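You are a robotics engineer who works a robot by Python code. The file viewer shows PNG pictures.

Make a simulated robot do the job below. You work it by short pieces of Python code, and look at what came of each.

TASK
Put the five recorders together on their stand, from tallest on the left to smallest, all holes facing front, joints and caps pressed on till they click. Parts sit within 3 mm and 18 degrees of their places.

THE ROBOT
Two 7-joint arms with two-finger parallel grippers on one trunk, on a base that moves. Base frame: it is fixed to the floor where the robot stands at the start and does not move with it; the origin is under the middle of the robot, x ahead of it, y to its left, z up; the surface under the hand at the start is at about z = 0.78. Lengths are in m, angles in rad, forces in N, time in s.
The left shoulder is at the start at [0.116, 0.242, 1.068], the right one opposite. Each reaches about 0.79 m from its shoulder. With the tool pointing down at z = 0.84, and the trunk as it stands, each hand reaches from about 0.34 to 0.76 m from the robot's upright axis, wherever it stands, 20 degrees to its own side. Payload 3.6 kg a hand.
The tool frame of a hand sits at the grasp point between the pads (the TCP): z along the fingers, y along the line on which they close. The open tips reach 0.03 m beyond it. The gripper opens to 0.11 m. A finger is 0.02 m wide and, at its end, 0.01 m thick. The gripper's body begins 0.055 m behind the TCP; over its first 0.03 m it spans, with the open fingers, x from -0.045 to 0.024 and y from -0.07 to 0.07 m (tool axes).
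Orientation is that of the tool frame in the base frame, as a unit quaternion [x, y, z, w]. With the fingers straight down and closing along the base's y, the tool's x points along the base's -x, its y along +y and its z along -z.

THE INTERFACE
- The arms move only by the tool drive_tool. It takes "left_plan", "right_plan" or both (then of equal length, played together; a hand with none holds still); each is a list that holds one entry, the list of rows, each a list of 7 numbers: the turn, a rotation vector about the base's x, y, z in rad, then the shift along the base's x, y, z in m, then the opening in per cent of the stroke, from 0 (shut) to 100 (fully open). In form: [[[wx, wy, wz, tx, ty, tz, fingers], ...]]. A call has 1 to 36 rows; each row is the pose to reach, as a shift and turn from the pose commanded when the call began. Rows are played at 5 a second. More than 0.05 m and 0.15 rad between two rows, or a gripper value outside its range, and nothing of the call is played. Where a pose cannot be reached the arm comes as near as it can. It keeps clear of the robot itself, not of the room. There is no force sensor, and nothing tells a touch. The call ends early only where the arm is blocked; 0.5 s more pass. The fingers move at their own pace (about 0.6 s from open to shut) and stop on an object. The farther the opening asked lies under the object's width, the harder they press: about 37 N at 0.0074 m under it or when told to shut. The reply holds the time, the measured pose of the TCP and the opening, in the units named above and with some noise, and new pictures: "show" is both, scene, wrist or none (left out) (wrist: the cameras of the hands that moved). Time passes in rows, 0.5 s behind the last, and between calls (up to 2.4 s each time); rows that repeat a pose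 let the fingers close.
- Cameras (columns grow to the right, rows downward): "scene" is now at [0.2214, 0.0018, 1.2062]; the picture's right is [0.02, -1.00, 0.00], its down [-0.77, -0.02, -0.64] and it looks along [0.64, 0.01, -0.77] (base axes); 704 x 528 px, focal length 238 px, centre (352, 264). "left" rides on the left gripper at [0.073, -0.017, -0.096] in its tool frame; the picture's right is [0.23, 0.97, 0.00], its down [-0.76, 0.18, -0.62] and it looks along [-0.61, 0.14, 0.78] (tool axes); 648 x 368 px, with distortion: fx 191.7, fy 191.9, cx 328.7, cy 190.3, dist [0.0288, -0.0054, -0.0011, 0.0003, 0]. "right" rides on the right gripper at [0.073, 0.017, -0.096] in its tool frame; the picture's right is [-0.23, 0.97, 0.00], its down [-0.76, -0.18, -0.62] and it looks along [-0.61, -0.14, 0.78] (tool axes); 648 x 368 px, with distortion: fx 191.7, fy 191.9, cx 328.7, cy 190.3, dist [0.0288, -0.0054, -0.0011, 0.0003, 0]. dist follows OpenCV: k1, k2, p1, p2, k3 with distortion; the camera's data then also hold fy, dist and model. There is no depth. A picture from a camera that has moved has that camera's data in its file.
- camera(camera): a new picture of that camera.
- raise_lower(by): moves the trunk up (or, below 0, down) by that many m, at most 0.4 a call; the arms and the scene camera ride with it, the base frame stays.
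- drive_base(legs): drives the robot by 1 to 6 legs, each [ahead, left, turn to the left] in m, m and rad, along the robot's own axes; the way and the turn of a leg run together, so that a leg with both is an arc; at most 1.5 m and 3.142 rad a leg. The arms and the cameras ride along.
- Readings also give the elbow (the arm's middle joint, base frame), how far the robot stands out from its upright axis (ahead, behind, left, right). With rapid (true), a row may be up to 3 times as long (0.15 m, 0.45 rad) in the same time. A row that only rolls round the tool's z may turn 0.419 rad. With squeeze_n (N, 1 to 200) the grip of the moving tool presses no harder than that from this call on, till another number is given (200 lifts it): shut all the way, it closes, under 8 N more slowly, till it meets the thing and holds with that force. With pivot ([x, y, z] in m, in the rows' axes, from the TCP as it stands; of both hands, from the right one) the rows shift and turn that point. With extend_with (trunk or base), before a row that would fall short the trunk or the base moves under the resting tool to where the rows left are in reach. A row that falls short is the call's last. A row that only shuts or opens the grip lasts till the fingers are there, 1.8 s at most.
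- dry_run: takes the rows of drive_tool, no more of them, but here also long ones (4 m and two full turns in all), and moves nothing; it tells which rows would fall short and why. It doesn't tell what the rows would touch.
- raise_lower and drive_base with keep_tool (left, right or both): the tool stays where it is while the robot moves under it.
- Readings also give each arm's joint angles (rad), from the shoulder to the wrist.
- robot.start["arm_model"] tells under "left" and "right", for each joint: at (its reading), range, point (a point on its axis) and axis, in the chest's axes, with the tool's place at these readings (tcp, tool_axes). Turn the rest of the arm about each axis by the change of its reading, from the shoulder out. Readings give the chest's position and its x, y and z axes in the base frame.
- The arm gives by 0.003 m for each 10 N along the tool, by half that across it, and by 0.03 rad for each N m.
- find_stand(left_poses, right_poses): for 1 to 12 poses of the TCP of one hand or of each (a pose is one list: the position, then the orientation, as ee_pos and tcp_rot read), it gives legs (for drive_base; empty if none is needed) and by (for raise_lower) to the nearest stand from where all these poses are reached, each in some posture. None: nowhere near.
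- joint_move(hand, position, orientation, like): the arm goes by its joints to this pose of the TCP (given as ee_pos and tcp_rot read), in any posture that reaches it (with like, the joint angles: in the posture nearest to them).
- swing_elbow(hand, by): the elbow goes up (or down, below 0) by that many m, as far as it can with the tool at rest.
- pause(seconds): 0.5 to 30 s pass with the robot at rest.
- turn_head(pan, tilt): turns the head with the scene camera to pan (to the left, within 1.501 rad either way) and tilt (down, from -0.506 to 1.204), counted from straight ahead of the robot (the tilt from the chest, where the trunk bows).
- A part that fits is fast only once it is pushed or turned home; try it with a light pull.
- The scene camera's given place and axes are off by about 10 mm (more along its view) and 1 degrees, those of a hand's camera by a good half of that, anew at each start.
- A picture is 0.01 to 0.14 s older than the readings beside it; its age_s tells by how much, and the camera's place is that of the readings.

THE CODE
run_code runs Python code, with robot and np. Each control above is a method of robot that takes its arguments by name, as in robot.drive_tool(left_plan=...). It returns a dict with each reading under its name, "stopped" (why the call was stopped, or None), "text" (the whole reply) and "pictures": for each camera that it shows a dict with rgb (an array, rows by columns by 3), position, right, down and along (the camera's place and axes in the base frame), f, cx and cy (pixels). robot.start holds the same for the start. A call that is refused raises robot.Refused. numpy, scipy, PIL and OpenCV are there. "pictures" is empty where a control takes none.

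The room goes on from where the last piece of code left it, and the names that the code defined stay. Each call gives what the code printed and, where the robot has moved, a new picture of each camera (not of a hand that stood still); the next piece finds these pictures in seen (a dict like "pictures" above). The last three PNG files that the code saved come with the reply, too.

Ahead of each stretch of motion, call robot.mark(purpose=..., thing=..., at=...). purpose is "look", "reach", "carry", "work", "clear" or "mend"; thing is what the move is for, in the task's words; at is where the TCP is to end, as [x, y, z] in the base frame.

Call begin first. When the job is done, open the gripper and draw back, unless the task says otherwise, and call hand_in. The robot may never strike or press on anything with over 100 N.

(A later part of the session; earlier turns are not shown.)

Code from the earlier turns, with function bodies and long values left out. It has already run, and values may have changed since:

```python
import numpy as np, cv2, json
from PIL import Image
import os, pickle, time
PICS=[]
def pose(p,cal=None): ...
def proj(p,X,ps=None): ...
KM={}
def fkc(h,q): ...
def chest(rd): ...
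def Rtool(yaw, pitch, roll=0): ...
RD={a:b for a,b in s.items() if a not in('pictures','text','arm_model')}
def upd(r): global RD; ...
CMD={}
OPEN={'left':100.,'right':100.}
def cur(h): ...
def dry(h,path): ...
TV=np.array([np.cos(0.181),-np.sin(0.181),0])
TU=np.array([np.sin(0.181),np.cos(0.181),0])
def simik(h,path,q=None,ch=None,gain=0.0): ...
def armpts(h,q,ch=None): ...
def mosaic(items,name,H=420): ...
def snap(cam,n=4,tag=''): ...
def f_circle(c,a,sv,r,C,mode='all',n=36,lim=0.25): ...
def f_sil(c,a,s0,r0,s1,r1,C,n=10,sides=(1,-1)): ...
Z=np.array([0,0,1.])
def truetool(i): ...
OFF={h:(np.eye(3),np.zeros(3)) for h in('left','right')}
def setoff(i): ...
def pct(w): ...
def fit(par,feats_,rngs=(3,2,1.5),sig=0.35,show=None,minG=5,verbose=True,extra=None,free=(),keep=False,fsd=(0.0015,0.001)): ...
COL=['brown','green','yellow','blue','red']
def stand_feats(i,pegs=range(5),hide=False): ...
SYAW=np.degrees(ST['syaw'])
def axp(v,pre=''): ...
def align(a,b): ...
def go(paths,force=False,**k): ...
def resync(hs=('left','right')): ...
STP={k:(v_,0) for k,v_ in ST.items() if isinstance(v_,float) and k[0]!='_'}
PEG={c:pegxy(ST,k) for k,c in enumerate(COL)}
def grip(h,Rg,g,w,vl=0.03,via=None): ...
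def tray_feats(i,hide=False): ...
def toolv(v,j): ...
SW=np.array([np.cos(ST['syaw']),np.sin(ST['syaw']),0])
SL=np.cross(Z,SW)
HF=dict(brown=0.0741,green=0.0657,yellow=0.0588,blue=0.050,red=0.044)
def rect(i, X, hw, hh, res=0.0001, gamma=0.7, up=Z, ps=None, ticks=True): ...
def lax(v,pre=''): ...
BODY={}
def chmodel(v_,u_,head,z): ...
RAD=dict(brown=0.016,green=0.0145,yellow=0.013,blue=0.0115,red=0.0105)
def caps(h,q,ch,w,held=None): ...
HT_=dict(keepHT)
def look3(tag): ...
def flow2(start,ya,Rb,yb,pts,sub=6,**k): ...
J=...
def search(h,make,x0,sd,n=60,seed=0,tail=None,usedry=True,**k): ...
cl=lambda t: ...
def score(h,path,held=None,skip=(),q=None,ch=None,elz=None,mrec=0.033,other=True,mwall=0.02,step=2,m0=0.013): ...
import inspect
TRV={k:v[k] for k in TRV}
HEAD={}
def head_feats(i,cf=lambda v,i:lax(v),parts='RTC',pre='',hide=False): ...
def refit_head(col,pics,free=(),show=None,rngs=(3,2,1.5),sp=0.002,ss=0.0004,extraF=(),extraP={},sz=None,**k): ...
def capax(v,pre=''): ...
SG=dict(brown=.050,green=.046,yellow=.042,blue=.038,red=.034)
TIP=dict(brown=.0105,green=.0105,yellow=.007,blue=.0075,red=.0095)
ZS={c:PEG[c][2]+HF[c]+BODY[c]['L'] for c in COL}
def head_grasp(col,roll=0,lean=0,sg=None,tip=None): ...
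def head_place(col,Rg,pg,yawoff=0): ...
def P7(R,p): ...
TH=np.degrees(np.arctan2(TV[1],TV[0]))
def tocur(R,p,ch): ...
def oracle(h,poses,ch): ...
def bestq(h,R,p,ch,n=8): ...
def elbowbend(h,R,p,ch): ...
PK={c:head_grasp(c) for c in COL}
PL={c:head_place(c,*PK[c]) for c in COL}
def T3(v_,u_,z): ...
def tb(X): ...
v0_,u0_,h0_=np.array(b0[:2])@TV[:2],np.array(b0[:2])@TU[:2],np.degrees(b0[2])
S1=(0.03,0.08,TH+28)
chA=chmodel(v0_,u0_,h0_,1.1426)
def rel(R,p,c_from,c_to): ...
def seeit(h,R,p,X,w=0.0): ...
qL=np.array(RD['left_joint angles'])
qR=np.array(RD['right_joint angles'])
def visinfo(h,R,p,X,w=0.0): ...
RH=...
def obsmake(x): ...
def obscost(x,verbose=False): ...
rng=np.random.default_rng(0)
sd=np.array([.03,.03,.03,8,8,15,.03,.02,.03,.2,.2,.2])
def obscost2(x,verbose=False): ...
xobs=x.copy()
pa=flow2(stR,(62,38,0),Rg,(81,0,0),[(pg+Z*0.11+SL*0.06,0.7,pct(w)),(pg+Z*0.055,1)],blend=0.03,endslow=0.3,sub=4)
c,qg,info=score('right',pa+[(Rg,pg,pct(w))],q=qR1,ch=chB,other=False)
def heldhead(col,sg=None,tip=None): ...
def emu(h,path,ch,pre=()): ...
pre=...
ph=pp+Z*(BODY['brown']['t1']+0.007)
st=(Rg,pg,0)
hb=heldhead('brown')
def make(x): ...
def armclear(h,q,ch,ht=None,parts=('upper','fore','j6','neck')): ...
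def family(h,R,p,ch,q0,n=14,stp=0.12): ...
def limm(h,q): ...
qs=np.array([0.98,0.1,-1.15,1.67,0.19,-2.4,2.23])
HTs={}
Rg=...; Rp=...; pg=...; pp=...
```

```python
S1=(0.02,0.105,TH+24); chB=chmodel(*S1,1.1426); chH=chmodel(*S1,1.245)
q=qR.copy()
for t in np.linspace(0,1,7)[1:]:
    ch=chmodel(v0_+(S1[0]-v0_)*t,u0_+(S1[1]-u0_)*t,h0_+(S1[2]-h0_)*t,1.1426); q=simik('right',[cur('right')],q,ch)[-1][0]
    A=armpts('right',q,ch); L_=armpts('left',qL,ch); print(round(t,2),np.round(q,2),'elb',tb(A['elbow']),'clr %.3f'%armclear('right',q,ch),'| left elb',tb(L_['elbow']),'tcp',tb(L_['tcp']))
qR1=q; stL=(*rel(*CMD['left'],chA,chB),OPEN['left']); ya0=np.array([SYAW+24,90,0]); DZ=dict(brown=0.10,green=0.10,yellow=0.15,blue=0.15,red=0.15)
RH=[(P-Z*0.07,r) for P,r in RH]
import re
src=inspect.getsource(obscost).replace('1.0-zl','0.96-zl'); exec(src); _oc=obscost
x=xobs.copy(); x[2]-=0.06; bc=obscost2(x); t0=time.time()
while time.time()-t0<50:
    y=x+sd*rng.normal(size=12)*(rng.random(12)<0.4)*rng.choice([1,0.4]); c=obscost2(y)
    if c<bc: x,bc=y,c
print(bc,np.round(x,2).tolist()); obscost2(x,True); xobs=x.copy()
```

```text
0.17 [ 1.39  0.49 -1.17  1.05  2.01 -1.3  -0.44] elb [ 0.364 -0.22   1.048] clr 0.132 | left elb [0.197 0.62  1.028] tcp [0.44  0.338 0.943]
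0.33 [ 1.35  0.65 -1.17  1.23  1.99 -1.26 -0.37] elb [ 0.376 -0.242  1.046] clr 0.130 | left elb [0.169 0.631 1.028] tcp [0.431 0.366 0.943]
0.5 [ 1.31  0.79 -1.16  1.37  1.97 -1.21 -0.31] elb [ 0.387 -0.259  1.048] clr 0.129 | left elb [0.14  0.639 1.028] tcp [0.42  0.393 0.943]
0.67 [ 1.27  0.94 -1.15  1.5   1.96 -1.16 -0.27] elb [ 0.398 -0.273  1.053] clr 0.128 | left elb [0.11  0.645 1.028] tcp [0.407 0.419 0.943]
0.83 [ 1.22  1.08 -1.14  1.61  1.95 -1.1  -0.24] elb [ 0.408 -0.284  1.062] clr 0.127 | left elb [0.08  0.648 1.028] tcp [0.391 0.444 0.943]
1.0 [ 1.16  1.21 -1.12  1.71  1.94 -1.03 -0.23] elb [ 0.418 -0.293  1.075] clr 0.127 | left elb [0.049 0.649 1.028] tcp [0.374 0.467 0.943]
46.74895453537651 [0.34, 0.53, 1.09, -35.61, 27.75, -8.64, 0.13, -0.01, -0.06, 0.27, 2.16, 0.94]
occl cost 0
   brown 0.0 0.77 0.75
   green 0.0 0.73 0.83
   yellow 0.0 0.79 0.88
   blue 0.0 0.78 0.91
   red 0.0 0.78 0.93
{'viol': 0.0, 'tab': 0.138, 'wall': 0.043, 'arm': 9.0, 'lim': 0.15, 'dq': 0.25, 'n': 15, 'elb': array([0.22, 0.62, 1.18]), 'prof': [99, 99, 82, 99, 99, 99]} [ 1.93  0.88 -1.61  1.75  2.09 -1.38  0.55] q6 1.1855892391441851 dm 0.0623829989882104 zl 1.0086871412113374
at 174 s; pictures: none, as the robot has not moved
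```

```python
Rg,pg=PK['brown']; stR=cur('right'); w=0.042
pa=flow2(stR,(62,38,0),Rg,(81,0,0),[(pg+Z*0.11+SL*0.06,0.7,pct(w)),(pg+Z*0.055,1)],blend=0.03,endslow=0.3,sub=4)
c,qg,info=score('right',pa+[(Rg,pg,pct(w))],q=qR1,ch=chB,other=False); print(c,np.round(qg,2),info)
pre=[(*tocur(*CMD['right'],chmodel(v0_+(S1[0]-v0_)*t,u0_+(S1[1]-u0_)*t,h0_+(S1[2]-h0_)*t,1.1426)),0) for t in(0.5,1.0)]+[(*tocur(R,p,chB),0) for R,p,o in pa[2::3]+[(Rg,pg,0)]]
q0=qg.copy()
for t in(0.25,0.5,0.75,1):
    ch=chmodel(*S1,1.1426+t*0.1024); q0=simik('right',[(Rg,pg+Z*0.1024*t,0)],q0,ch)[-1][0]
print(np.round(q0,2)); st=(Rg,pg+Z*0.1024,0)
Rp,pp=PL['brown']; ph=pp+Z*(BODY['brown']['t1']+0.007); hb=heldhead('brown')
def make(x):
    return flow2(st,(81,0,0),Rp,(SYAW,90,0),[((st[1]+ph)/2+SW*x[0]+SL*x[1]+Z*x[2],np.clip(x[3:6],0,1.05)),(ph+SW*x[6]+SL*x[7]+Z*x[8],np.clip(x[9:12],0,1.0)),(ph+Z*0.015,1),(ph,1)],blend=0.03,endslow=0.3,sub=3)
path,q=search('right',make,[0,0,0.08,0.5,0.5,0.5,0.0,-0.07,0.03,0.9,0.95,1],[.03,.03,.03,.15,.15,.1,.015,.02,.02,.08,.08,.08],n=150,tail=[(Rp,pp-Z*0.006,0)],held=hb,skip=('brown',),m0=0.025,mrec=0.05,q=q0,ch=chH,other=False,usedry=False)
full=[st]+path[1::2]+[(Rp,pp,0),(Rp,pp-SW*0.03,38)]
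print(len(pre),len(full),emu('right',full,chH,pre))
print({k:tb(x_).tolist() for k,x_ in armpts('right',q,chH).items()}); print([int(1000*armclear('right',a[0],chH)) for a in simik('right',path,q0,chH)])
```

```text
15.485037380308663 [ 1.21  1.19 -1.18  1.01  1.97 -1.63 -0.9 ] {'viol': 0.0, 'tab': 0.093, 'wall': 0.103, 'arm': 9.0, 'lim': 0.64, 'dq': 0.17, 'n': 12, 'elb': array([ 0.37, -0.36,  1.08]), 'prof': [99, 99, 99, 99, 99, 99, 99]}
[ 1.2   0.96 -1.21  0.63  1.94 -1.66 -1.04]
cost 35.7 {'viol': 0.0, 'tab': 0.216, 'wall': 0.087, 'arm': 9.0, 'lim': 0.15, 'dq': 0.36, 'n': 23, 'elb': array([ 0.36, -0.02,  1.06]), 'prof': [99, 99, 99, 99, 99, 99, 74, 52, 38, 66, 57, 40]} [ 0.97 -0.08 -1.31  1.56  0.32 -2.67  2.42] x [0.03, -0.02, 0.07, 0.4, 0.44, 0.46, -0.02, -0.03, 0.05, 0.84, 0.95, 1.0] 25s
6 14 right hand would fall short: row 20 (row 20: the arm would meet the other arm; short by 0.01 m and 0.0 rad; the last pose is in reach with the trunk moved by -0.05 m; with extend_with the robot looks for a place from which the rows are in reach)
{'elbow': [0.359, 0.05, 1.062], 'wrist': [0.293, 0.327, 1.114], 'j6': [0.241, 0.275, 1.062], 'cam': [0.382, 0.315, 1.034], 'tcp': [0.481, 0.302, 1.114]}
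[279, 293, 296, 282, 268, 255, 244, 234, 227, 216, 196, 178, 161, 149, 145, 141, 104, 65, 68, 69, 71, 70]
at 174 s; pictures: scene
```

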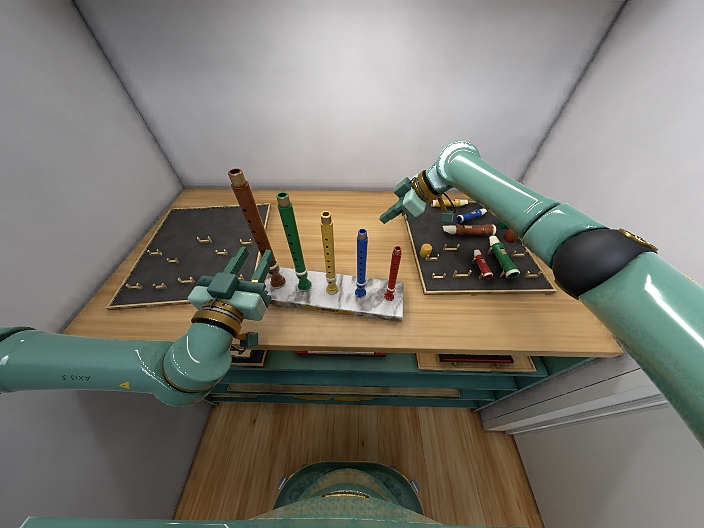

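```python
def leg_to(v_,u_,hd):
    b=RD['robot x, y, heading']; D=T3(v_,u_,0)[:2]-np.array(b[:2]); th=np.radians(TH+hd)-b[2]; a=-(b[2]+th/2)
    d=np.array([[np.cos(a),-np.sin(a)],[np.sin(a),np.cos(a)]])@D/np.sinc(th/2/np.pi); return [float(d[0]),float(d[1]),float(th)]
def stance():
    b=RD['robot x, y, heading']; return round(np.array(b[:2])@TV[:2],4),round(np.array(b[:2])@TU[:2],4),round(np.degrees(b[2])-TH,2),RD['chest position'][2]
lg=leg_to(0.02,0.098,24); print(lg)
robot.mark(purpose='reach',thing='brown head joint',at=[float(a) for a in PK['brown'][1]])
r=upd(robot.drive_base(legs=[lg],keep_tool='right')); print(r['text'][:900]); resync(); print(stance(),tb(CMD['left'][1]),tb(CMD['right'][1]),tb(np.array(RD['left_elbow'])),tb(np.array(RD['right_elbow'])))
```

```text
[0.038695803226513246, -0.033715918327932505, 0.4208790204786391]
time_s: 177.5
left_ee_pos: [0.4498, 0.3888, 0.9399]
left_tcp_rot: [-0.041, 0.704, 0.041, 0.708]
left_width: 0.0399
left_joint angles: [1.199, 0.977, -1.826, 2.363, -0.295, -1.679, 2.325]
left_elbow: [0.1629, 0.6239, 1.0252]
right_ee_pos: [0.6526, -0.094, 0.894]
right_tcp_rot: [-0.49, 0.808, 0.167, 0.279]
right_width: 0.0001
right_joint angles: [1.176, 1.203, -1.131, 1.714, 1.918, -1.026, -0.208]
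right_elbow: [0.3637, -0.3677, 1.0724]
trunk travel left (down, up): [-0.256, 0.507]
robot x, y, heading: [0.035, 0.0911, 0.248]
stands out: [0.587, 0.304, 0.552, 0.592]
chest position: [0.1015, 0.1084, 1.1432]
chest axes: [[0.9523, 0.2383, -0.1904], [-0.2428, 0.9701, -0.0003], [0.1846, 0.0465, 0.9817]]
head pan, tilt: [0.021, 0.878]
(np.float64(0.018), np.float64(0.0959), np.float64(24.58), 1.1432) [0.373 0.463 0.94 ] [0.66  0.025 0.894] [0.048 0.643 1.025] [ 0.424 -0.296  1.072]
at 178 s; pictures: scene, right, left
```

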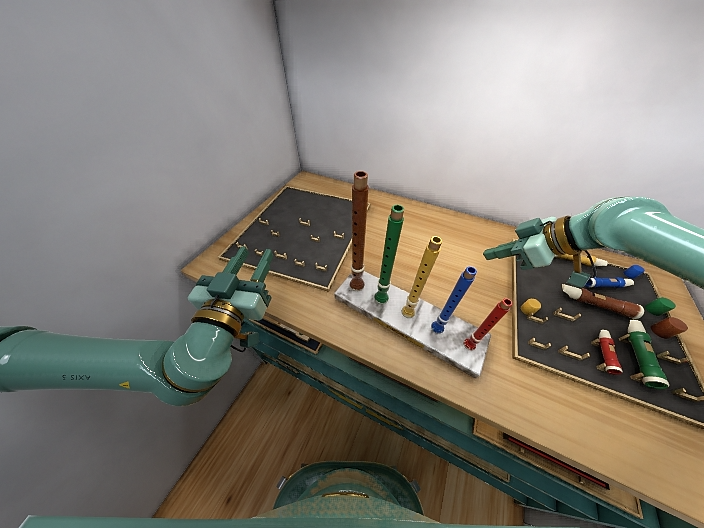

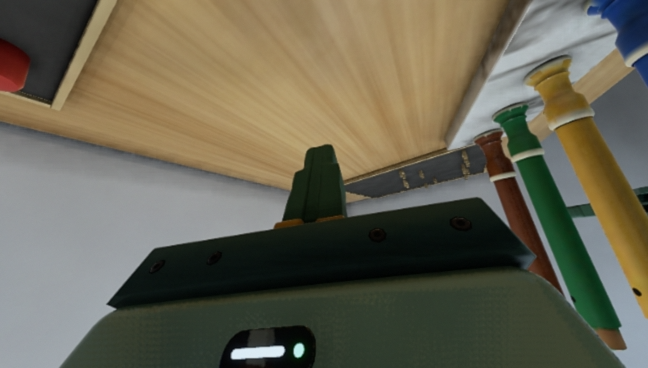

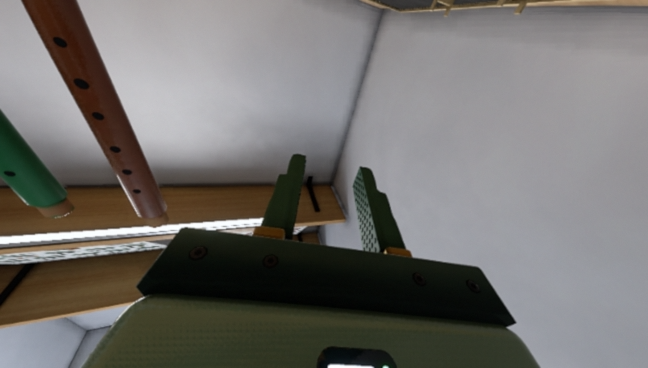

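```python
ids=look3('base turned')
chB=chest(RD); stL=cur('left'); qL=np.array(RD['left_joint angles']); ya0=np.array([SYAW+24.6,90,0])
x=xobs.copy(); x[6]=0.08; bc=obscost2(x); t0=time.time(); msk=np.r_[np.zeros(6),np.ones(6)]
while time.time()-t0<15:
    y=x+sd*msk*rng.normal(size=12)*(rng.random(12)<0.5)*rng.choice([1,0.4]); c=obscost2(y)
    if c<bc: x,bc=y,c
print(bc,np.round(x,2).tolist()); obscost2(x,True); Ro,po,paL=obsmake(x)
Rg,pg=head_grasp('brown'); stR=cur('right'); w=0.044; OFF['right']=(np.eye(3),np.array([0,0,-0.001]))
paR=flow2(stR,(62,38,0),Rg,(81,0,0),[(pg+Z*0.10+SL*0.07,0.7,pct(w)),(pg+Z*0.05,1)],blend=0.03,endslow=0.3,sub=4)
print(score('right',paR+[(Rg,pg,pct(w))])[2],len(paL),len(paR),dry('left',paL),dry('right',paR+[(Rg,pg,pct(w))]))
print([tb(a[1]).tolist() for a in paL[::2]])
```

```text
[101, 102, 103]
46.51203294155339 [0.34, 0.53, 1.09, -35.61, 27.75, -8.64, 0.1, 0.01, -0.05, 0.32, 2.2, 0.46]
occl cost 0
   brown 0.0 0.77 0.75
   green 0.0 0.73 0.83
   yellow 0.0 0.79 0.88
   blue 0.0 0.78 0.91
   red 0.0 0.78 0.93
{'viol': 0.0, 'tab': 0.139, 'wall': 0.043, 'arm': 9.0, 'lim': 0.14, 'dq': 0.26, 'n': 14, 'elb': array([0.22, 0.61, 1.19]), 'prof': [99, 99, 98, 99, 99, 99]} [ 2.01  0.88 -1.7   1.73  2.12 -1.33  0.5 ] q6 1.1252425648189364 dm 0.062395135412291136 zl 1.0087088554060426
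{'viol': 0.0, 'tab': 0.093, 'wall': 0.103, 'arm': 0.359, 'lim': 0.66, 'dq': 0.15, 'n': 12, 'elb': array([ 0.37, -0.37,  1.08]), 'prof': [99, 99, 99, 99, 99, 99, 99]} 14 11 every row is in reach every row is in reach
[[0.377, 0.464, 0.94], [0.404, 0.47, 0.939], [0.436, 0.477, 0.938], [0.468, 0.484, 0.937], [0.501, 0.491, 0.936], [0.494, 0.503, 0.977], [0.462, 0.513, 1.03]]
at 178 s; pictures: scene
```

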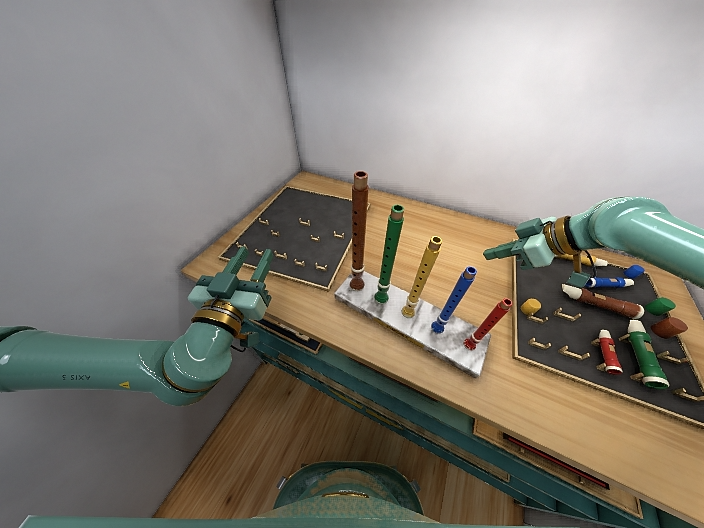

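```python
robot.mark(purpose='reach',thing='brown head joint',at=[float(a) for a in pg])
go({'left':paL,'right':paR})
iL,iS,iR=look3('pre brown head')
r=refit_head('brown',[iR,iS,102]+[0,3,20,4,1],free=(iR,iS,102),show=('a.png',600,[iR,iS]),extraF=[f for i in(iR,iS,102) for f in tray_feats(i,True)],extraP={k:(TRV[k],0) for k in TRV},fsd=(0.004,0.002),rngs=(5,3,2,1.5),sp=0.001,ss=0.0002)
```

```text
left n 14 wall {'elbow': 0.04, 'wrist': 0.149, 'j6': 0.202, 'cam': 0.168} zmin 0.833 ikerr 0.0002 lim 0.14 qend [ 2.01  0.88 -1.7   1.73  2.12 -1.33  0.5 ] elb [0.217 0.615 1.19 ]
right n 11 wall {'elbow': 0.106, 'wrist': 0.162, 'j6': 0.22, 'cam': 0.103} zmin 0.897 ikerr 0.0000 lim 0.66 qend [ 1.31  1.25 -1.18  1.11  2.03 -1.77 -0.79] elb [ 0.36  -0.373  1.096]
left at [0.5422 0.4218 1.0339] err mm [-0.4 -2.4 -3.5] mrad [ 2.5 -3.5  0.8] w 0.0 q [1.96, 0.881, -1.637, 1.74, 2.091, -1.356, 0.525] elb [0.2163, 0.6156, 1.1785] t 181.3
right at [ 0.6479 -0.3779  0.8735] err mm [-0.3 -1.1 -0.4] mrad [ 1.6  1.9 -5.1] w 0.0439 q [1.304, 1.251, -1.176, 1.103, 2.028, -1.768, -0.792] elb [0.3599, -0.3701, 1.0951] t 181.3
[104, 105, 106]
x=0.6399(0.3) y=-0.4248(0.3) z=0.8039(0.3) yaw=1.4104(1.8) pit=0.0120(2.4) rr=0.0164(0.1) rt=0.0141(0.1) rc=0.0164(0.1) rb=0.0132(0.1) Lc=0.1168(0.2) Lr=0.0084(0.1)
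 res {106: (95, 0.24), 105: (148, 0.15), 102: (123, 0.15), 0: (64, 0.26), 3: (82, 0.21), 20: (83, 0.2), 4: (44, 0.17), 1: (63, 0.25)}
 pert {106: [np.float64(-1.5), np.float64(9.7), np.float64(3.1), np.float64(3.0), np.float64(-0.0), np.float64(1.2)], 105: [np.float64(0.3), np.float64(0.6), np.float64(-0.7), np.float64(-0.3), np.float64(-0.7), np.float64(0.6)], 102: [np.float64(-0.0), np.float64(0.7), np.float64(-0.9), np.float64(0.0), np.float64(-0.5), np.float64(0.5)]}
at 181 s; pictures: scene, right, left, a.png
```

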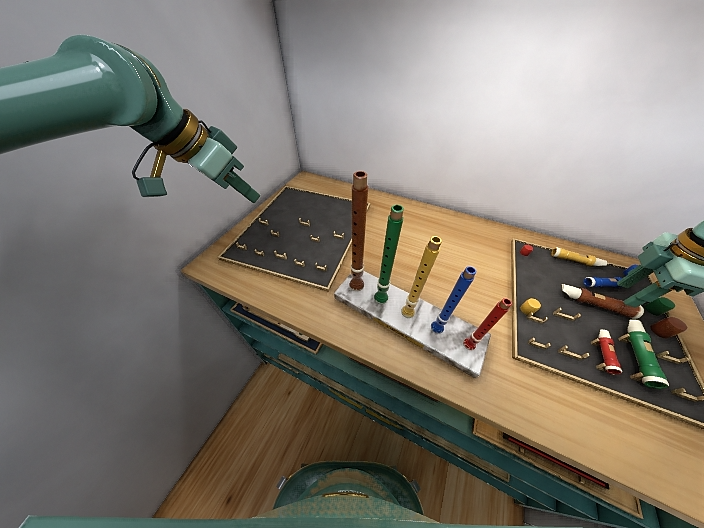

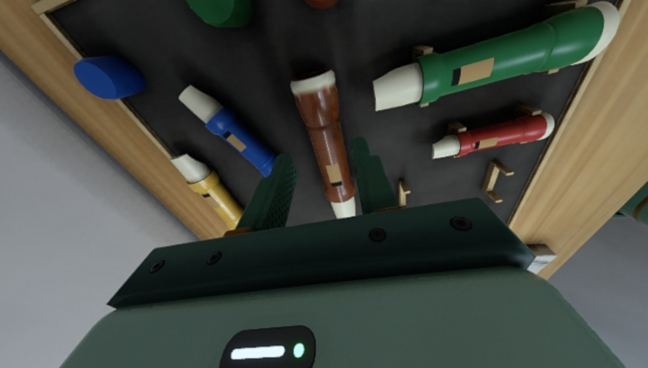

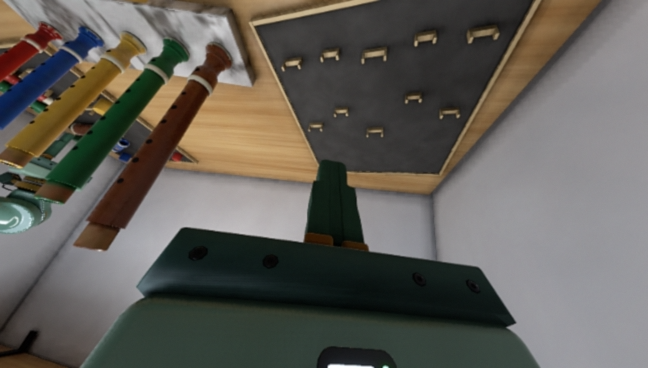

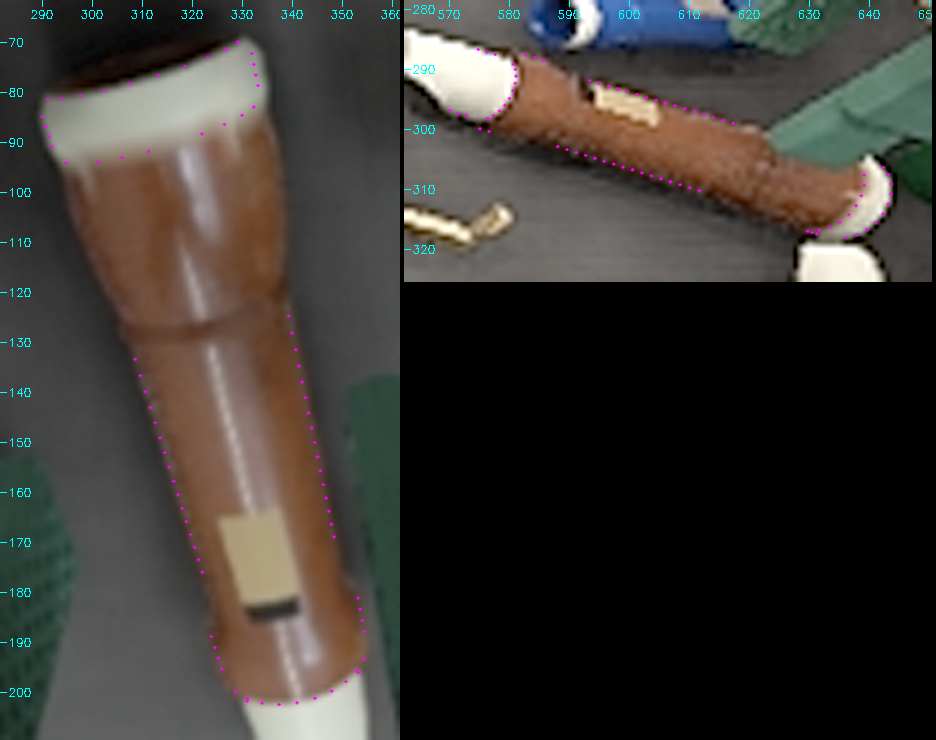

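```python
HK=('x','y','z','yaw','pit','rr','rt','rc','rb','Lc','Lr'); GONEH=set(); GONEC=set()
def hpar(col,sp=0.001,ss=0.0002):
    v=HEAD[col]; return {col[:2]+k:(v[k],sp if k in'xy' else sp*0.6 if k=='z' else sp*10 if k in('yaw','pit') else ss*3 if k=='Lc' else ss) for k in HK}
def hfe(col,i,hide=False,parts='RTC'): return head_feats(i,lambda v,i,p=col[:2]:lax(v,p),parts,col[:2],hide)
def bundle(views_,free,show=None,sp=0.001,ss=0.0002,rngs=(3,2,1.5),fsd=(0.004,0.002),tray=True,verbose=False):
    par={k:(TRV[k],0) for k in TRV}; F=[]
    for col,ids_ in views_.items():
        par.update(hpar(col,sp,ss)); F+=[f for i in ids_ for f in hfe(col,i)]
    if tray: F+=[(a,b,dict(o,wt=0.6)) for i in free for a,b,o in tray_feats(i)]
    v=fit(par,F,free=free,keep=True,show=show,rngs=rngs,fsd=fsd,verbose=verbose)
    for col in views_:
        HEAD[col].update({k:v[col[:2]+k] for k in HK}); print(col,' '.join('%s=%.4f'%(k,HEAD[col][k]) for k in HK))
    print('pert',{i:[round(float(v['_%d_%d'%(i,k)])*1000,1) for k in range(6)] for i in free}); return v
PICS[106].pop('fix'); t0=time.time()
v=bundle({'green':[106,3,20,102,4],'red':[106,3,20,102,4],'brown':[106,3,20,102,4],'blue':[106,3,20,102,4],'yellow':[106,105,53,36]},(106,),show=('a.png',1300,[106]),rngs=(5,3,2,1.5)); print(time.time()-t0)
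setoff(106)
def topview(col,i,res=0.00015):
    # picture laid on the plane that touches the top of the tube
    v=HEAD[col]; c,a=lax(v); up=Z-(Z@a)*a; up/=np.linalg.norm(up); rt=np.cross(a,up); X=c+a*0.52*v['L']+up*v['rt']*0.93; hw=0.016; hh=0.025
    gx,gy=np.meshgrid(np.arange(-hw,hw,res),np.arange(hh,-hh,-res)); m=proj(PICS[i],X+gx[...,None]*rt+gy[...,None]*a).astype(np.float32)
    im=cv2.remap(PICS[i]['rgb'],m[...,0],m[...,1],cv2.INTER_CUBIC); im=np.ascontiguousarray((255*(im/255.)**0.7).astype(np.uint8))
    for k in range(-3,4): x_=int((hw+k*0.005)/res); cv2.line(im,(x_,0),(x_,im.shape[0] if k==0 else 10),(0,255,255),1)
    cv2.putText(im,'%s %d'%(col,i),(3,im.shape[0]-6),0,0.45,(0,255,255),1); return im
Image.fromarray(np.vstack([np.hstack([topview(c,i) for c in COL]) for i in(106,105)])).save('b.png')
```

```text
green x=0.4687 y=-0.3766 z=0.8099 yaw=-0.1454 pit=0.0001 rr=0.0152 rt=0.0131 rc=0.0151 rb=0.0125 Lc=0.1050 Lr=0.0086
red x=0.4778 y=-0.3161 z=0.8060 yaw=-0.1470 pit=0.0025 rr=0.0108 rt=0.0094 rc=0.0106 rb=0.0089 Lc=0.0669 Lr=0.0056
brown x=0.6400 y=-0.4252 z=0.8034 yaw=1.4055 pit=0.0082 rr=0.0166 rt=0.0142 rc=0.0165 rb=0.0132 Lc=0.1164 Lr=0.0082
blue x=0.7101 y=-0.3512 z=0.7999 yaw=-1.3248 pit=0.0051 rr=0.0118 rt=0.0105 rc=0.0118 rb=0.0102 Lc=0.0798 Lr=0.0077
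yellow x=0.8050 y=-0.2987 z=0.8013 yaw=-1.7396 pit=0.0085 rr=0.0129 rt=0.0102 rc=0.0129 rb=0.0110 Lc=0.0899 Lr=0.0082
pert {106: [-2.6, -0.4, 3.6, 1.9, -0.1, -0.7]}
142.16422247886658
off right [ 1.4 -1.3 -1.2] [-1.   1.4 -1.5]
at 181 s; pictures: a.png, b.png
```

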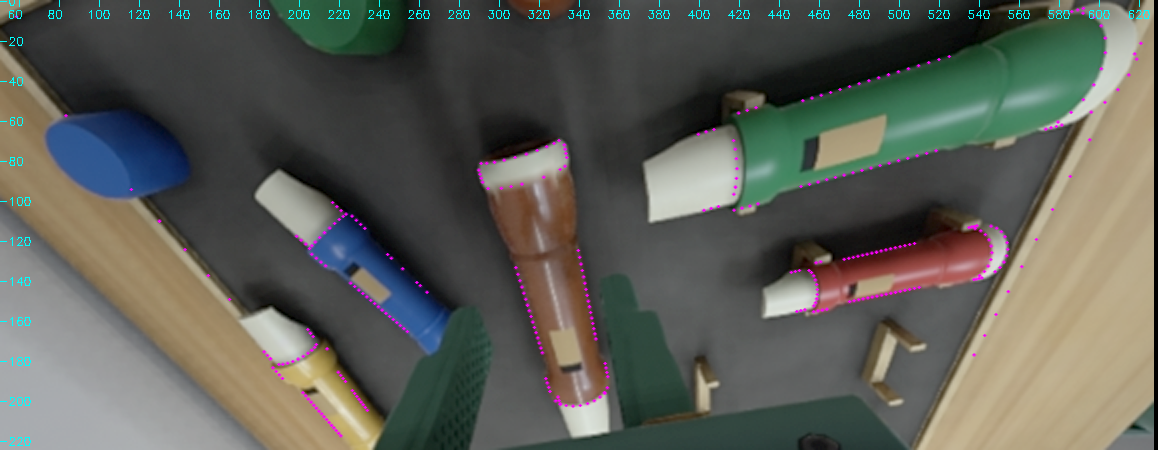

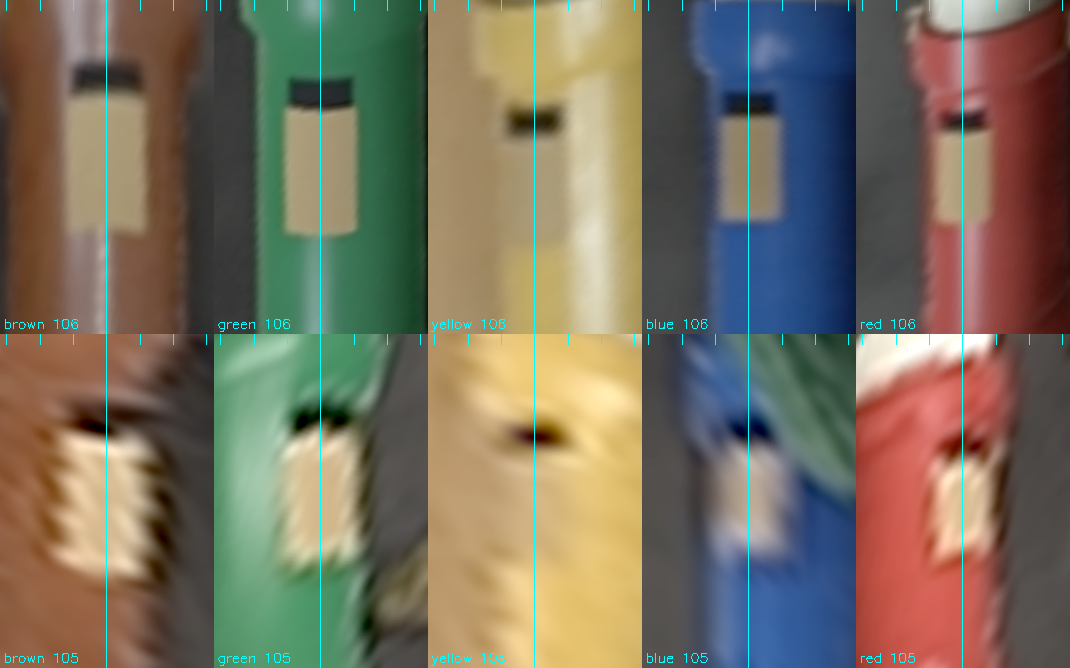

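```python
HEAD['yellow'].update(rt=0.0117,rr=0.0135,rc=0.0134,Lc=0.0915)
def inhand_head(col,i,c0,a0=np.array([-1.,0,0]),show=None,parts='RTC',ysd=0.0006):
    v=HEAD[col]; par={k:(v[k],0) for k in('Lc','Lr','rc','rb')}; par.update(rr=(v['rr'],0.0001),rt=(v['rt'],0.0001))
    par.update(x=(c0[0],0.002),y=(c0[1],ysd),z=(c0[2],0.0015),ay=(0,0.008),az=(a0[2],0.015))
    def cf(v,i):
        Rt,tt=truetool(i); a=np.array([-1,v['ay'],v['az']]); return tt+Rt@np.array([v['x'],v['y'],v['z']]),Rt@a/np.linalg.norm(a)
    v=fit(par,head_feats(i,cf,parts),show=show); a=np.array([-1,v['ay'],v['az']]); return np.array([v['x'],v['y'],v['z']]),a/np.linalg.norm(a)
Rg,pg=head_grasp('brown')
grip('right',Rg,pg,0.044,vl=0.02)
i1=snap('right',4,'grip brown head'); c1,a1=inhand_head('brown',i1,np.array([SG['brown'],0,0.03-TIP['brown']]),show=('a.png',500))
```

```text
right n 7 wall {'elbow': 0.106, 'wrist': 0.162, 'j6': 0.22, 'cam': 0.103} zmin 0.894 ikerr 0.0002 lim 0.84 qend [ 1.21  1.21 -1.2   1.06  1.97 -1.62 -0.86] elb [ 0.364 -0.367  1.079]
right at [ 0.6458 -0.376   0.825 ] err mm [-0.9 -1.3  0.5] mrad [-1.5 -1.7  1. ] w 0.0268 q [1.203, 1.216, -1.182, 1.068, 1.965, -1.618, -0.857] elb [0.3634, -0.3658, 1.0785] t 183.7
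rr=0.0167(0.1) rt=0.0142(0.1) x=0.0509(0.2) y=0.0002(0.1) z=0.0188(0.6) ay=0.0022(3.9) az=0.0070(10.9)
 res {107: (33, 0.15)}
at 184 s; pictures: scene, right, a.png
```

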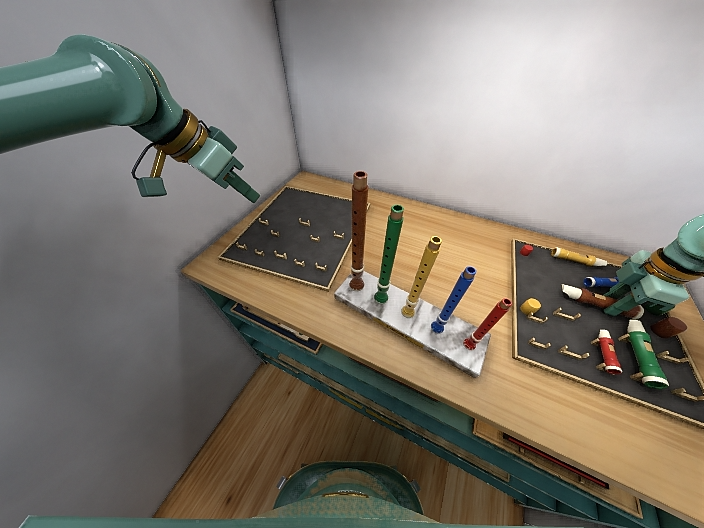

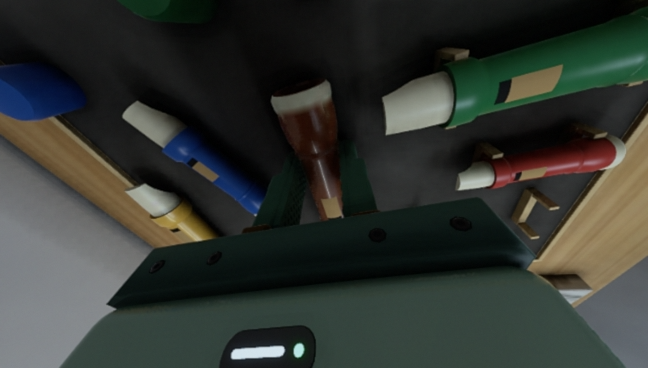

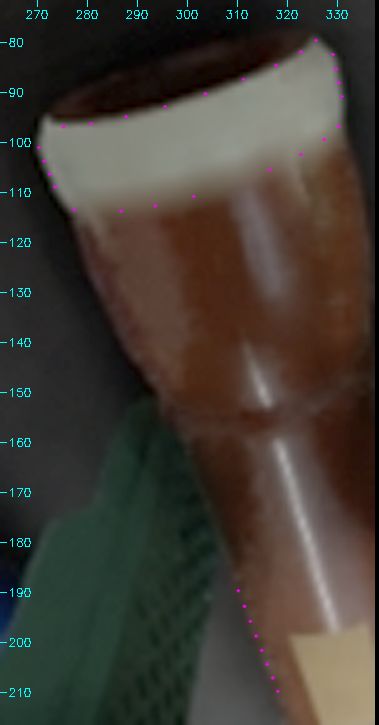

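```python
cI=np.array([c1[0],0,0.5*(c1[2]+0.03-TIP['brown'])]); aI=np.array([-1,a1[1]*0.5,a1[2]*0.3]); aI/=np.linalg.norm(aI); GONEH.add('brown')
def head_target(col,cI,aI,yawoff=0):
    R=Rtool(SYAW+yawoff,90,0); R=align(R@aI,Z)@R; T=PEG[col].copy(); T[2]=ZS[col]; return R,T-R@cI
Rl2,pl2=head_target('brown',cI,aI)
robot.mark(purpose='carry',thing='brown head joint',at=[float(a) for a in pl2])
r=upd(robot.raise_lower(by=0.10)); resync(); print(stance(),tb(CMD['left'][1]),tb(CMD['right'][1]),RD['right_width'],RD['right_joint angles'],RD['left_joint angles'],tb(np.array(RD['left_elbow'])))
def plan_head(col,yaw0,lift=0.0,n=150,x0=None,elz=None,gap=0.007):
    global ph,hb
    OFF['right']=(np.eye(3),np.array([0,0,-0.001])); ph=pl2+Z*(BODY[col]['t1']+gap)-OFF['right'][1]; hb=heldhead(col); st=cur('right'); s1=st[1]+Z*lift
    def make(x):
        return flow2(st,(yaw0,0,0),Rl2,(SYAW,90,0),([(s1,0.02)] if lift else [])+[((s1+ph)/2+SW*x[0]+SL*x[1]+Z*x[2],np.clip(x[3:6],0,1.05)),(ph+SW*x[6]+SL*x[7]+Z*x[8],np.clip(x[9:12],0,1.0)),(ph+Z*0.015,1),(ph,1)],blend=0.03,endslow=0.3,sub=3)
    tail=[(Rl2,pl2-Z*0.006,0),(Rl2,pl2-SW*0.028,0)]
    path,q=search('right',make,x0 if x0 is not None else [0.03,-0.02,0.07,0.4,0.44,0.46,-0.02,-0.03,0.05,0.84,0.95,1.0],[.03,.03,.03,.15,.15,.1,.015,.02,.02,.08,.08,.08],n=n,tail=tail[:1],held=hb,skip=(col,),m0=0.025,mrec=0.05,elz=elz)
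    print('with back-off:',dry('right',path+tail)); print('arm clearance',[int(1000*armclear('right',a[0],chest(RD))) for a in simik('right',path)]); return path
path=plan_head('brown',80.5)
```

```text
(np.float64(0.018), np.float64(0.0959), np.float64(24.52), 1.2446) [0.458 0.515 1.135] [ 0.704 -0.252  0.924] 0.0268 [0.984, 1.012, -0.742, 0.862, 1.747, -1.812, -0.88] [1.641, 0.794, -1.326, 1.585, 2.044, -1.559, 0.527] [0.1   0.625 1.242]
cost 29.9 {'viol': 0.0, 'tab': 0.201, 'wall': 0.096, 'arm': 0.072, 'lim': 0.2, 'dq': 0.26, 'n': 22, 'elb': array([ 0.36, -0.01,  1.04]), 'prof': [99, 99, 99, 99, 99, 79, 63, 55, 37, 61, 40, 40]} [ 0.93 -0.11 -1.25  1.59  0.15 -2.61  2.29] x [0.03, 0.01, 0.03, 0.51, 0.44, 0.4, 0.0, -0.02, 0.05, 0.89, 1.03, 0.94] 43s
with back-off: every row is in reach
arm clearance [276, 285, 285, 265, 245, 226, 207, 190, 176, 161, 146, 134, 122, 119, 92, 59, 49, 55, 57, 61, 61]
at 186 s; pictures: scene, right, left
```

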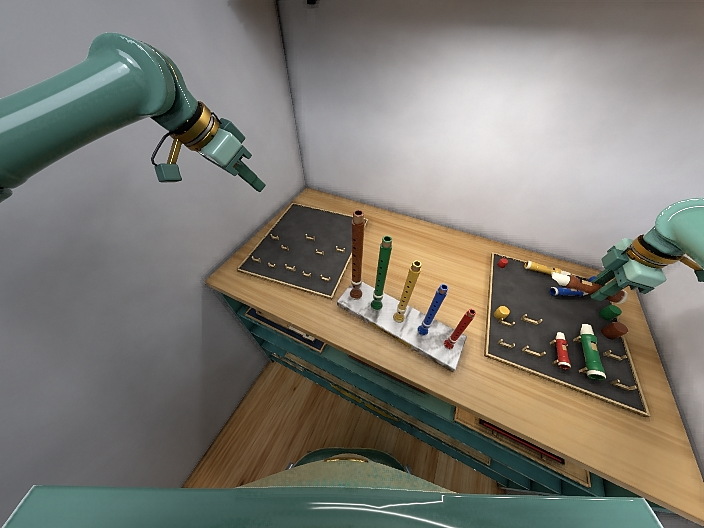

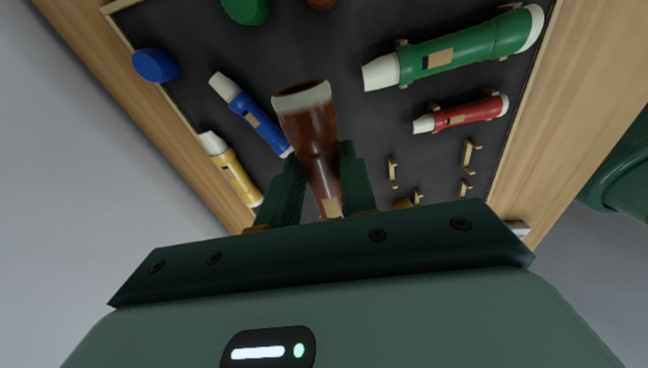

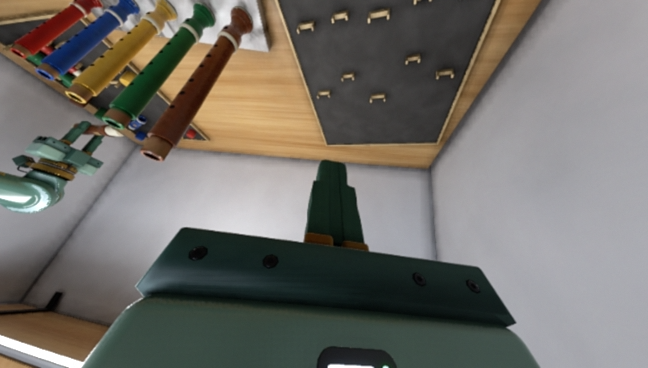

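```python
iL,iS,iR=look3('lifted brown head')
TOPS={}
def bodypar(col,pre,par,sd=0.0005,ta=0.004):
    T=PEG[col]+Z*HF[col]; par.update({pre+'x':(T[0],sd),pre+'y':(T[1],sd),pre+'z':(T[2],0.0007),pre+'ax':(0,ta),pre+'ay':(0,ta)})
def bodyF(i,col,pre,srange=(0.004,1),hide=False,tenon=True):
    v=BODY[col]; L=v['L']; F=[]; cf=lambda w,i:axp(w,pre); rr=lambda s_:v['r0']+(v['r1']-v['r0'])*s_/L; s0=max(srange[0],0.004); o={'hide':hide}
    F.append((i,lambda w,C,i:f_sil(*cf(w,i),s0,rr(s0),L-0.003,rr(L-0.003),C,max(6,int((L-s0)/0.007))),dict(o)))
    if tenon:
        F.append((i,lambda w,C,i:f_sil(*cf(w,i),L+v['t1']*0.3,v['q1'],L+v['t1']*0.8,v['q1'],C,5),dict(o,rs=0.8)))
        F.append((i,lambda w,C,i:f_circle(*cf(w,i),L,v['r1'],C,'near',16,0.5),dict(o,rs=0.7,wt=0.6)))
    return F
par={k:(STP[k][0],0) for k in STP}; F=[]
for col in COL:
    bodypar(col,col[:2],par); F+=[f for i in(iL,iS,104,105) for f in bodyF(i,col,col[:2])]
F+=[f for i in(iL,iS,104,105) for f in stand_feats(i,[],True)]
v=fit(par,F,free=(iL,iS,104,105),keep=True,show=('a.png',600,[iL,iS]),fsd=(0.003,0.002),verbose=False)
for col in COL:
    c,a=axp(v,col[:2]); TOPS[col]=c+a*BODY[col]['L']; d=TOPS[col]-PEG[col]; print(col,'top-peg w,l %.1f %.1f'%(d@SW*1000,d@SL*1000),'dz %.1f'%((TOPS[col][2]-ZS[col])*1000),'tilt',np.round([a@SW*1000,a@SL*1000],1))
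print({i:[round(float(v['_%d_%d'%(i,k)])*1000,1) for k in range(6)] for i in(iL,iS,104,105)})
```

```text
[108, 109, 110]
brown top-peg w,l 1.1 -0.3 dz 0.9 tilt [2.8 0.3]
green top-peg w,l 0.9 -0.7 dz 1.5 tilt [-0.2 -4.9]
yellow top-peg w,l 0.9 -2.6 dz 1.2 tilt [  3.6 -12. ]
blue top-peg w,l -0.4 0.4 dz 0.5 tilt [-7.   5.3]
red top-peg w,l -0.5 1.1 dz 0.0 tilt [-5.   9.9]
{108: [-7.7, 5.6, 1.8, 0.8, 2.6, 0.6], 109: [1.7, -1.7, -1.0, -3.4, -1.9, 1.2], 104: [-4.1, 5.5, 0.3, 0.7, 2.3, 0.2], 105: [1.0, -0.2, -0.6, -1.2, -0.6, 0.3]}
at 186 s; pictures: a.png
```

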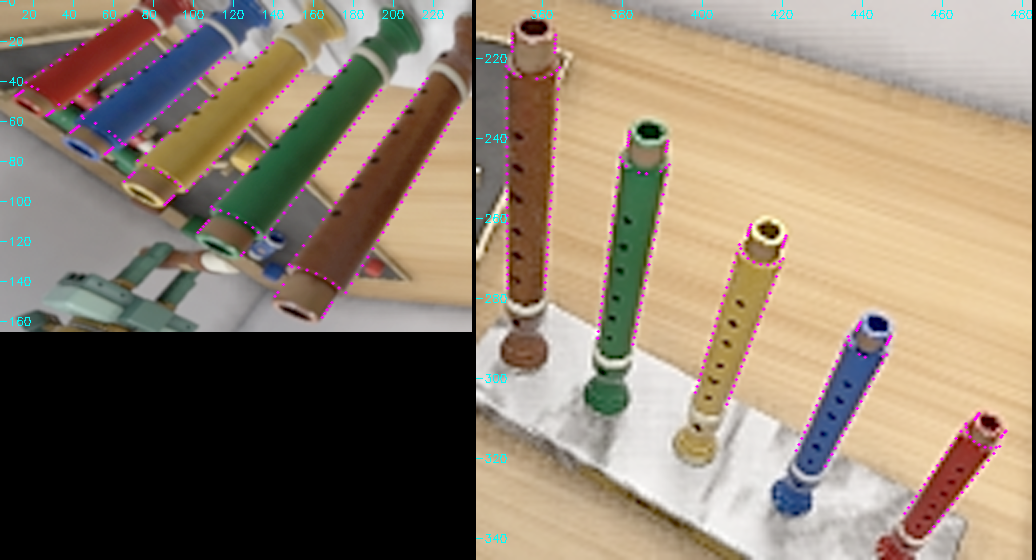

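```python
def headjoint(col,iH,others,cI,aI,neigh={},show='a.png',showpics=None,sz=600,xs=0.001,zs=0.0008,fsd=(0.004,0.002),hparts={}):
    for i in [iH]+[j for j in others if PICS[j]['cam']=='scene']: PICS[i].pop('fix',None)
    Rt,tt=truetool(iH); c0=tt+Rt@cI; a0=Rt@aI; H=HEAD[col]
    par=dict(ux=(c0[0],0.004),uy=(c0[1],0.004),uz=(c0[2],0.004),uax=(a0[0],0.03),uay=(a0[1],0.03)); par.update({k:(STP[k][0],0) for k in STP})
    par.update({'u'+k:(H[k],0.00015 if k in('rr','rt') else 0.0004 if k=='Lr' else 0) for k in('rr','rt','rc','rb','Lc','Lr')}); bodypar(col,'l',par,0.0008,0.008); F=[]
    for i in [iH]+list(others):
        sc=PICS[i]['cam']=='scene'
        F+=[(a,b,dict(o,mg=0.0005 if i==iH else 0.001,wt=o.get('wt',1)*(0.5 if sc else 1))) for a,b,o in head_feats(i,lambda v,i:axp(v,'u'),hparts.get(i,'RTC'),'u')+bodyF(i,col,'l')]
        if sc: F+=stand_feats(i,[],True)
    for i,cols in neigh.items():
        for c_ in cols: bodypar(c_,'n'+c_[:2],par,0.0005,0.006); F+=[(a,b,dict(o,wt=0.5)) for a,b,o in bodyF(i,c_,'n'+c_[:2],hide=True,tenon=False)]
    def ex_(v):
        Rt,tt=toolv(v,iH); c,a=axp(v,'u'); sI=-(cI@aI); return np.r_[(Rt.T@(c+a*sI-tt)-(cI+aI*sI))/np.array([xs,0.0004,zs]),(Rt.T@a-aI)/0.015]
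    v=fit(par,F,free=(iH,*others),keep=True,extra=ex_,show=(show,sz,showpics or [iH]+list(others)),fsd=fsd,verbose=False,rngs=(5,3,2,1.5))
    c,a=axp(v,'u'); cl,al=axp(v,'l'); T=cl+al*(BODY[col]['L']+BODY[col]['t1']); d=c-T; Rt,tt=truetool(iH)
    print('socket-tenon w,l,z mm',np.round(np.array([d@SW,d@SL,d[2]])*1000,2),'tilt up mrad',np.round(np.array([a@SW,a@SL])*1000,1),'tilt lo',np.round(np.array([al@SW,al@SL])*1000,1),'sd',np.round([v['sd'][k]*1000 for k in('ux','uy','uz','uax','uay')],1))
    print(' top-peg',np.round(np.array([(T-PEG[col])@SW,(T-PEG[col])@SL,(T-PEG[col])[2]])*1000,2),'inhand',Rt.T@(c-tt),Rt.T@a,'tool-cmd',np.round((tt-CMD[PICS[iH]['cam']][1])*1000,1))
    print(' pert',{i:[round(float(v['_%d_%d'%(i,k)])*1000,1) for k in range(6)] for i in [iH]+list(others)})
    return dict(c=c,a=a,T=T,al=al,d=d,v=v,cI=Rt.T@(c-tt),aI=Rt.T@a,iH=iH)
def head_hover(col,path,nR,nL,nS,prevL=None):
    global iL,iS,iR,J
    robot.mark(purpose='carry',thing='%s head joint'%col,at=[float(a) for a in pl2])
    go({'right':path})
    iL,iS,iR=look3('hover %s head'%col)
    if prevL is not None: PICS[iL]['fix']=pose(PICS[prevL])
    J=headjoint(col,iR,[iL,iS],cI,aI,neigh={iR:nR,iL:nL,iS:nS},showpics=[iR,iL])
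    mosaic([rect(i,J['T']+Z*0.0,0.022,0.030,0.00007) for i in(iR,iL)],'b.png')
head_hover('brown',path,['green'],['green','yellow'],['green','yellow'],108)
```

```text
right n 21 wall {'elbow': 0.089, 'wrist': 0.168, 'j6': 0.229, 'cam': 0.111} zmin 0.99 ikerr 0.0002 lim 0.20 qend [ 0.98 -0.13 -1.21  1.63  0.18 -2.65  2.23] elb [ 0.367 -0.004  1.055]
right at [0.5284 0.2113 1.1525] err mm [0.3 1.  2. ] mrad [ 1.6 -1.5  1.3] w 0.0 q [0.955, -0.147, -1.173, 1.632, 0.087, -2.573, 2.147] elb [0.3603, -0.0027, 1.0494] t 190.2
[111, 112, 113]
socket-tenon w,l,z mm [-2.55  2.74  6.31] tilt up mrad [9.2 3.2] tilt lo [ 9.1 -5. ] sd [ 0.8  1.   0.6  8.7 12.8]
 top-peg [  2.77  -1.51 289.84] inhand [ 0.0521 -0.      0.0187] [-0.9999  0.0051  0.0108] tool-cmd [ 1.   1.  -0.4]
 pert {113: [-0.7, 1.7, 0.1, 0.6, -0.2, -2.3], 111: [1.4, 0.1, 0.0, -0.8, 1.6, 0.2], 112: [0.5, 0.9, -3.9, -0.0, -0.1, -0.7]}
at 190 s; pictures: scene, right, a.png, b.png
```

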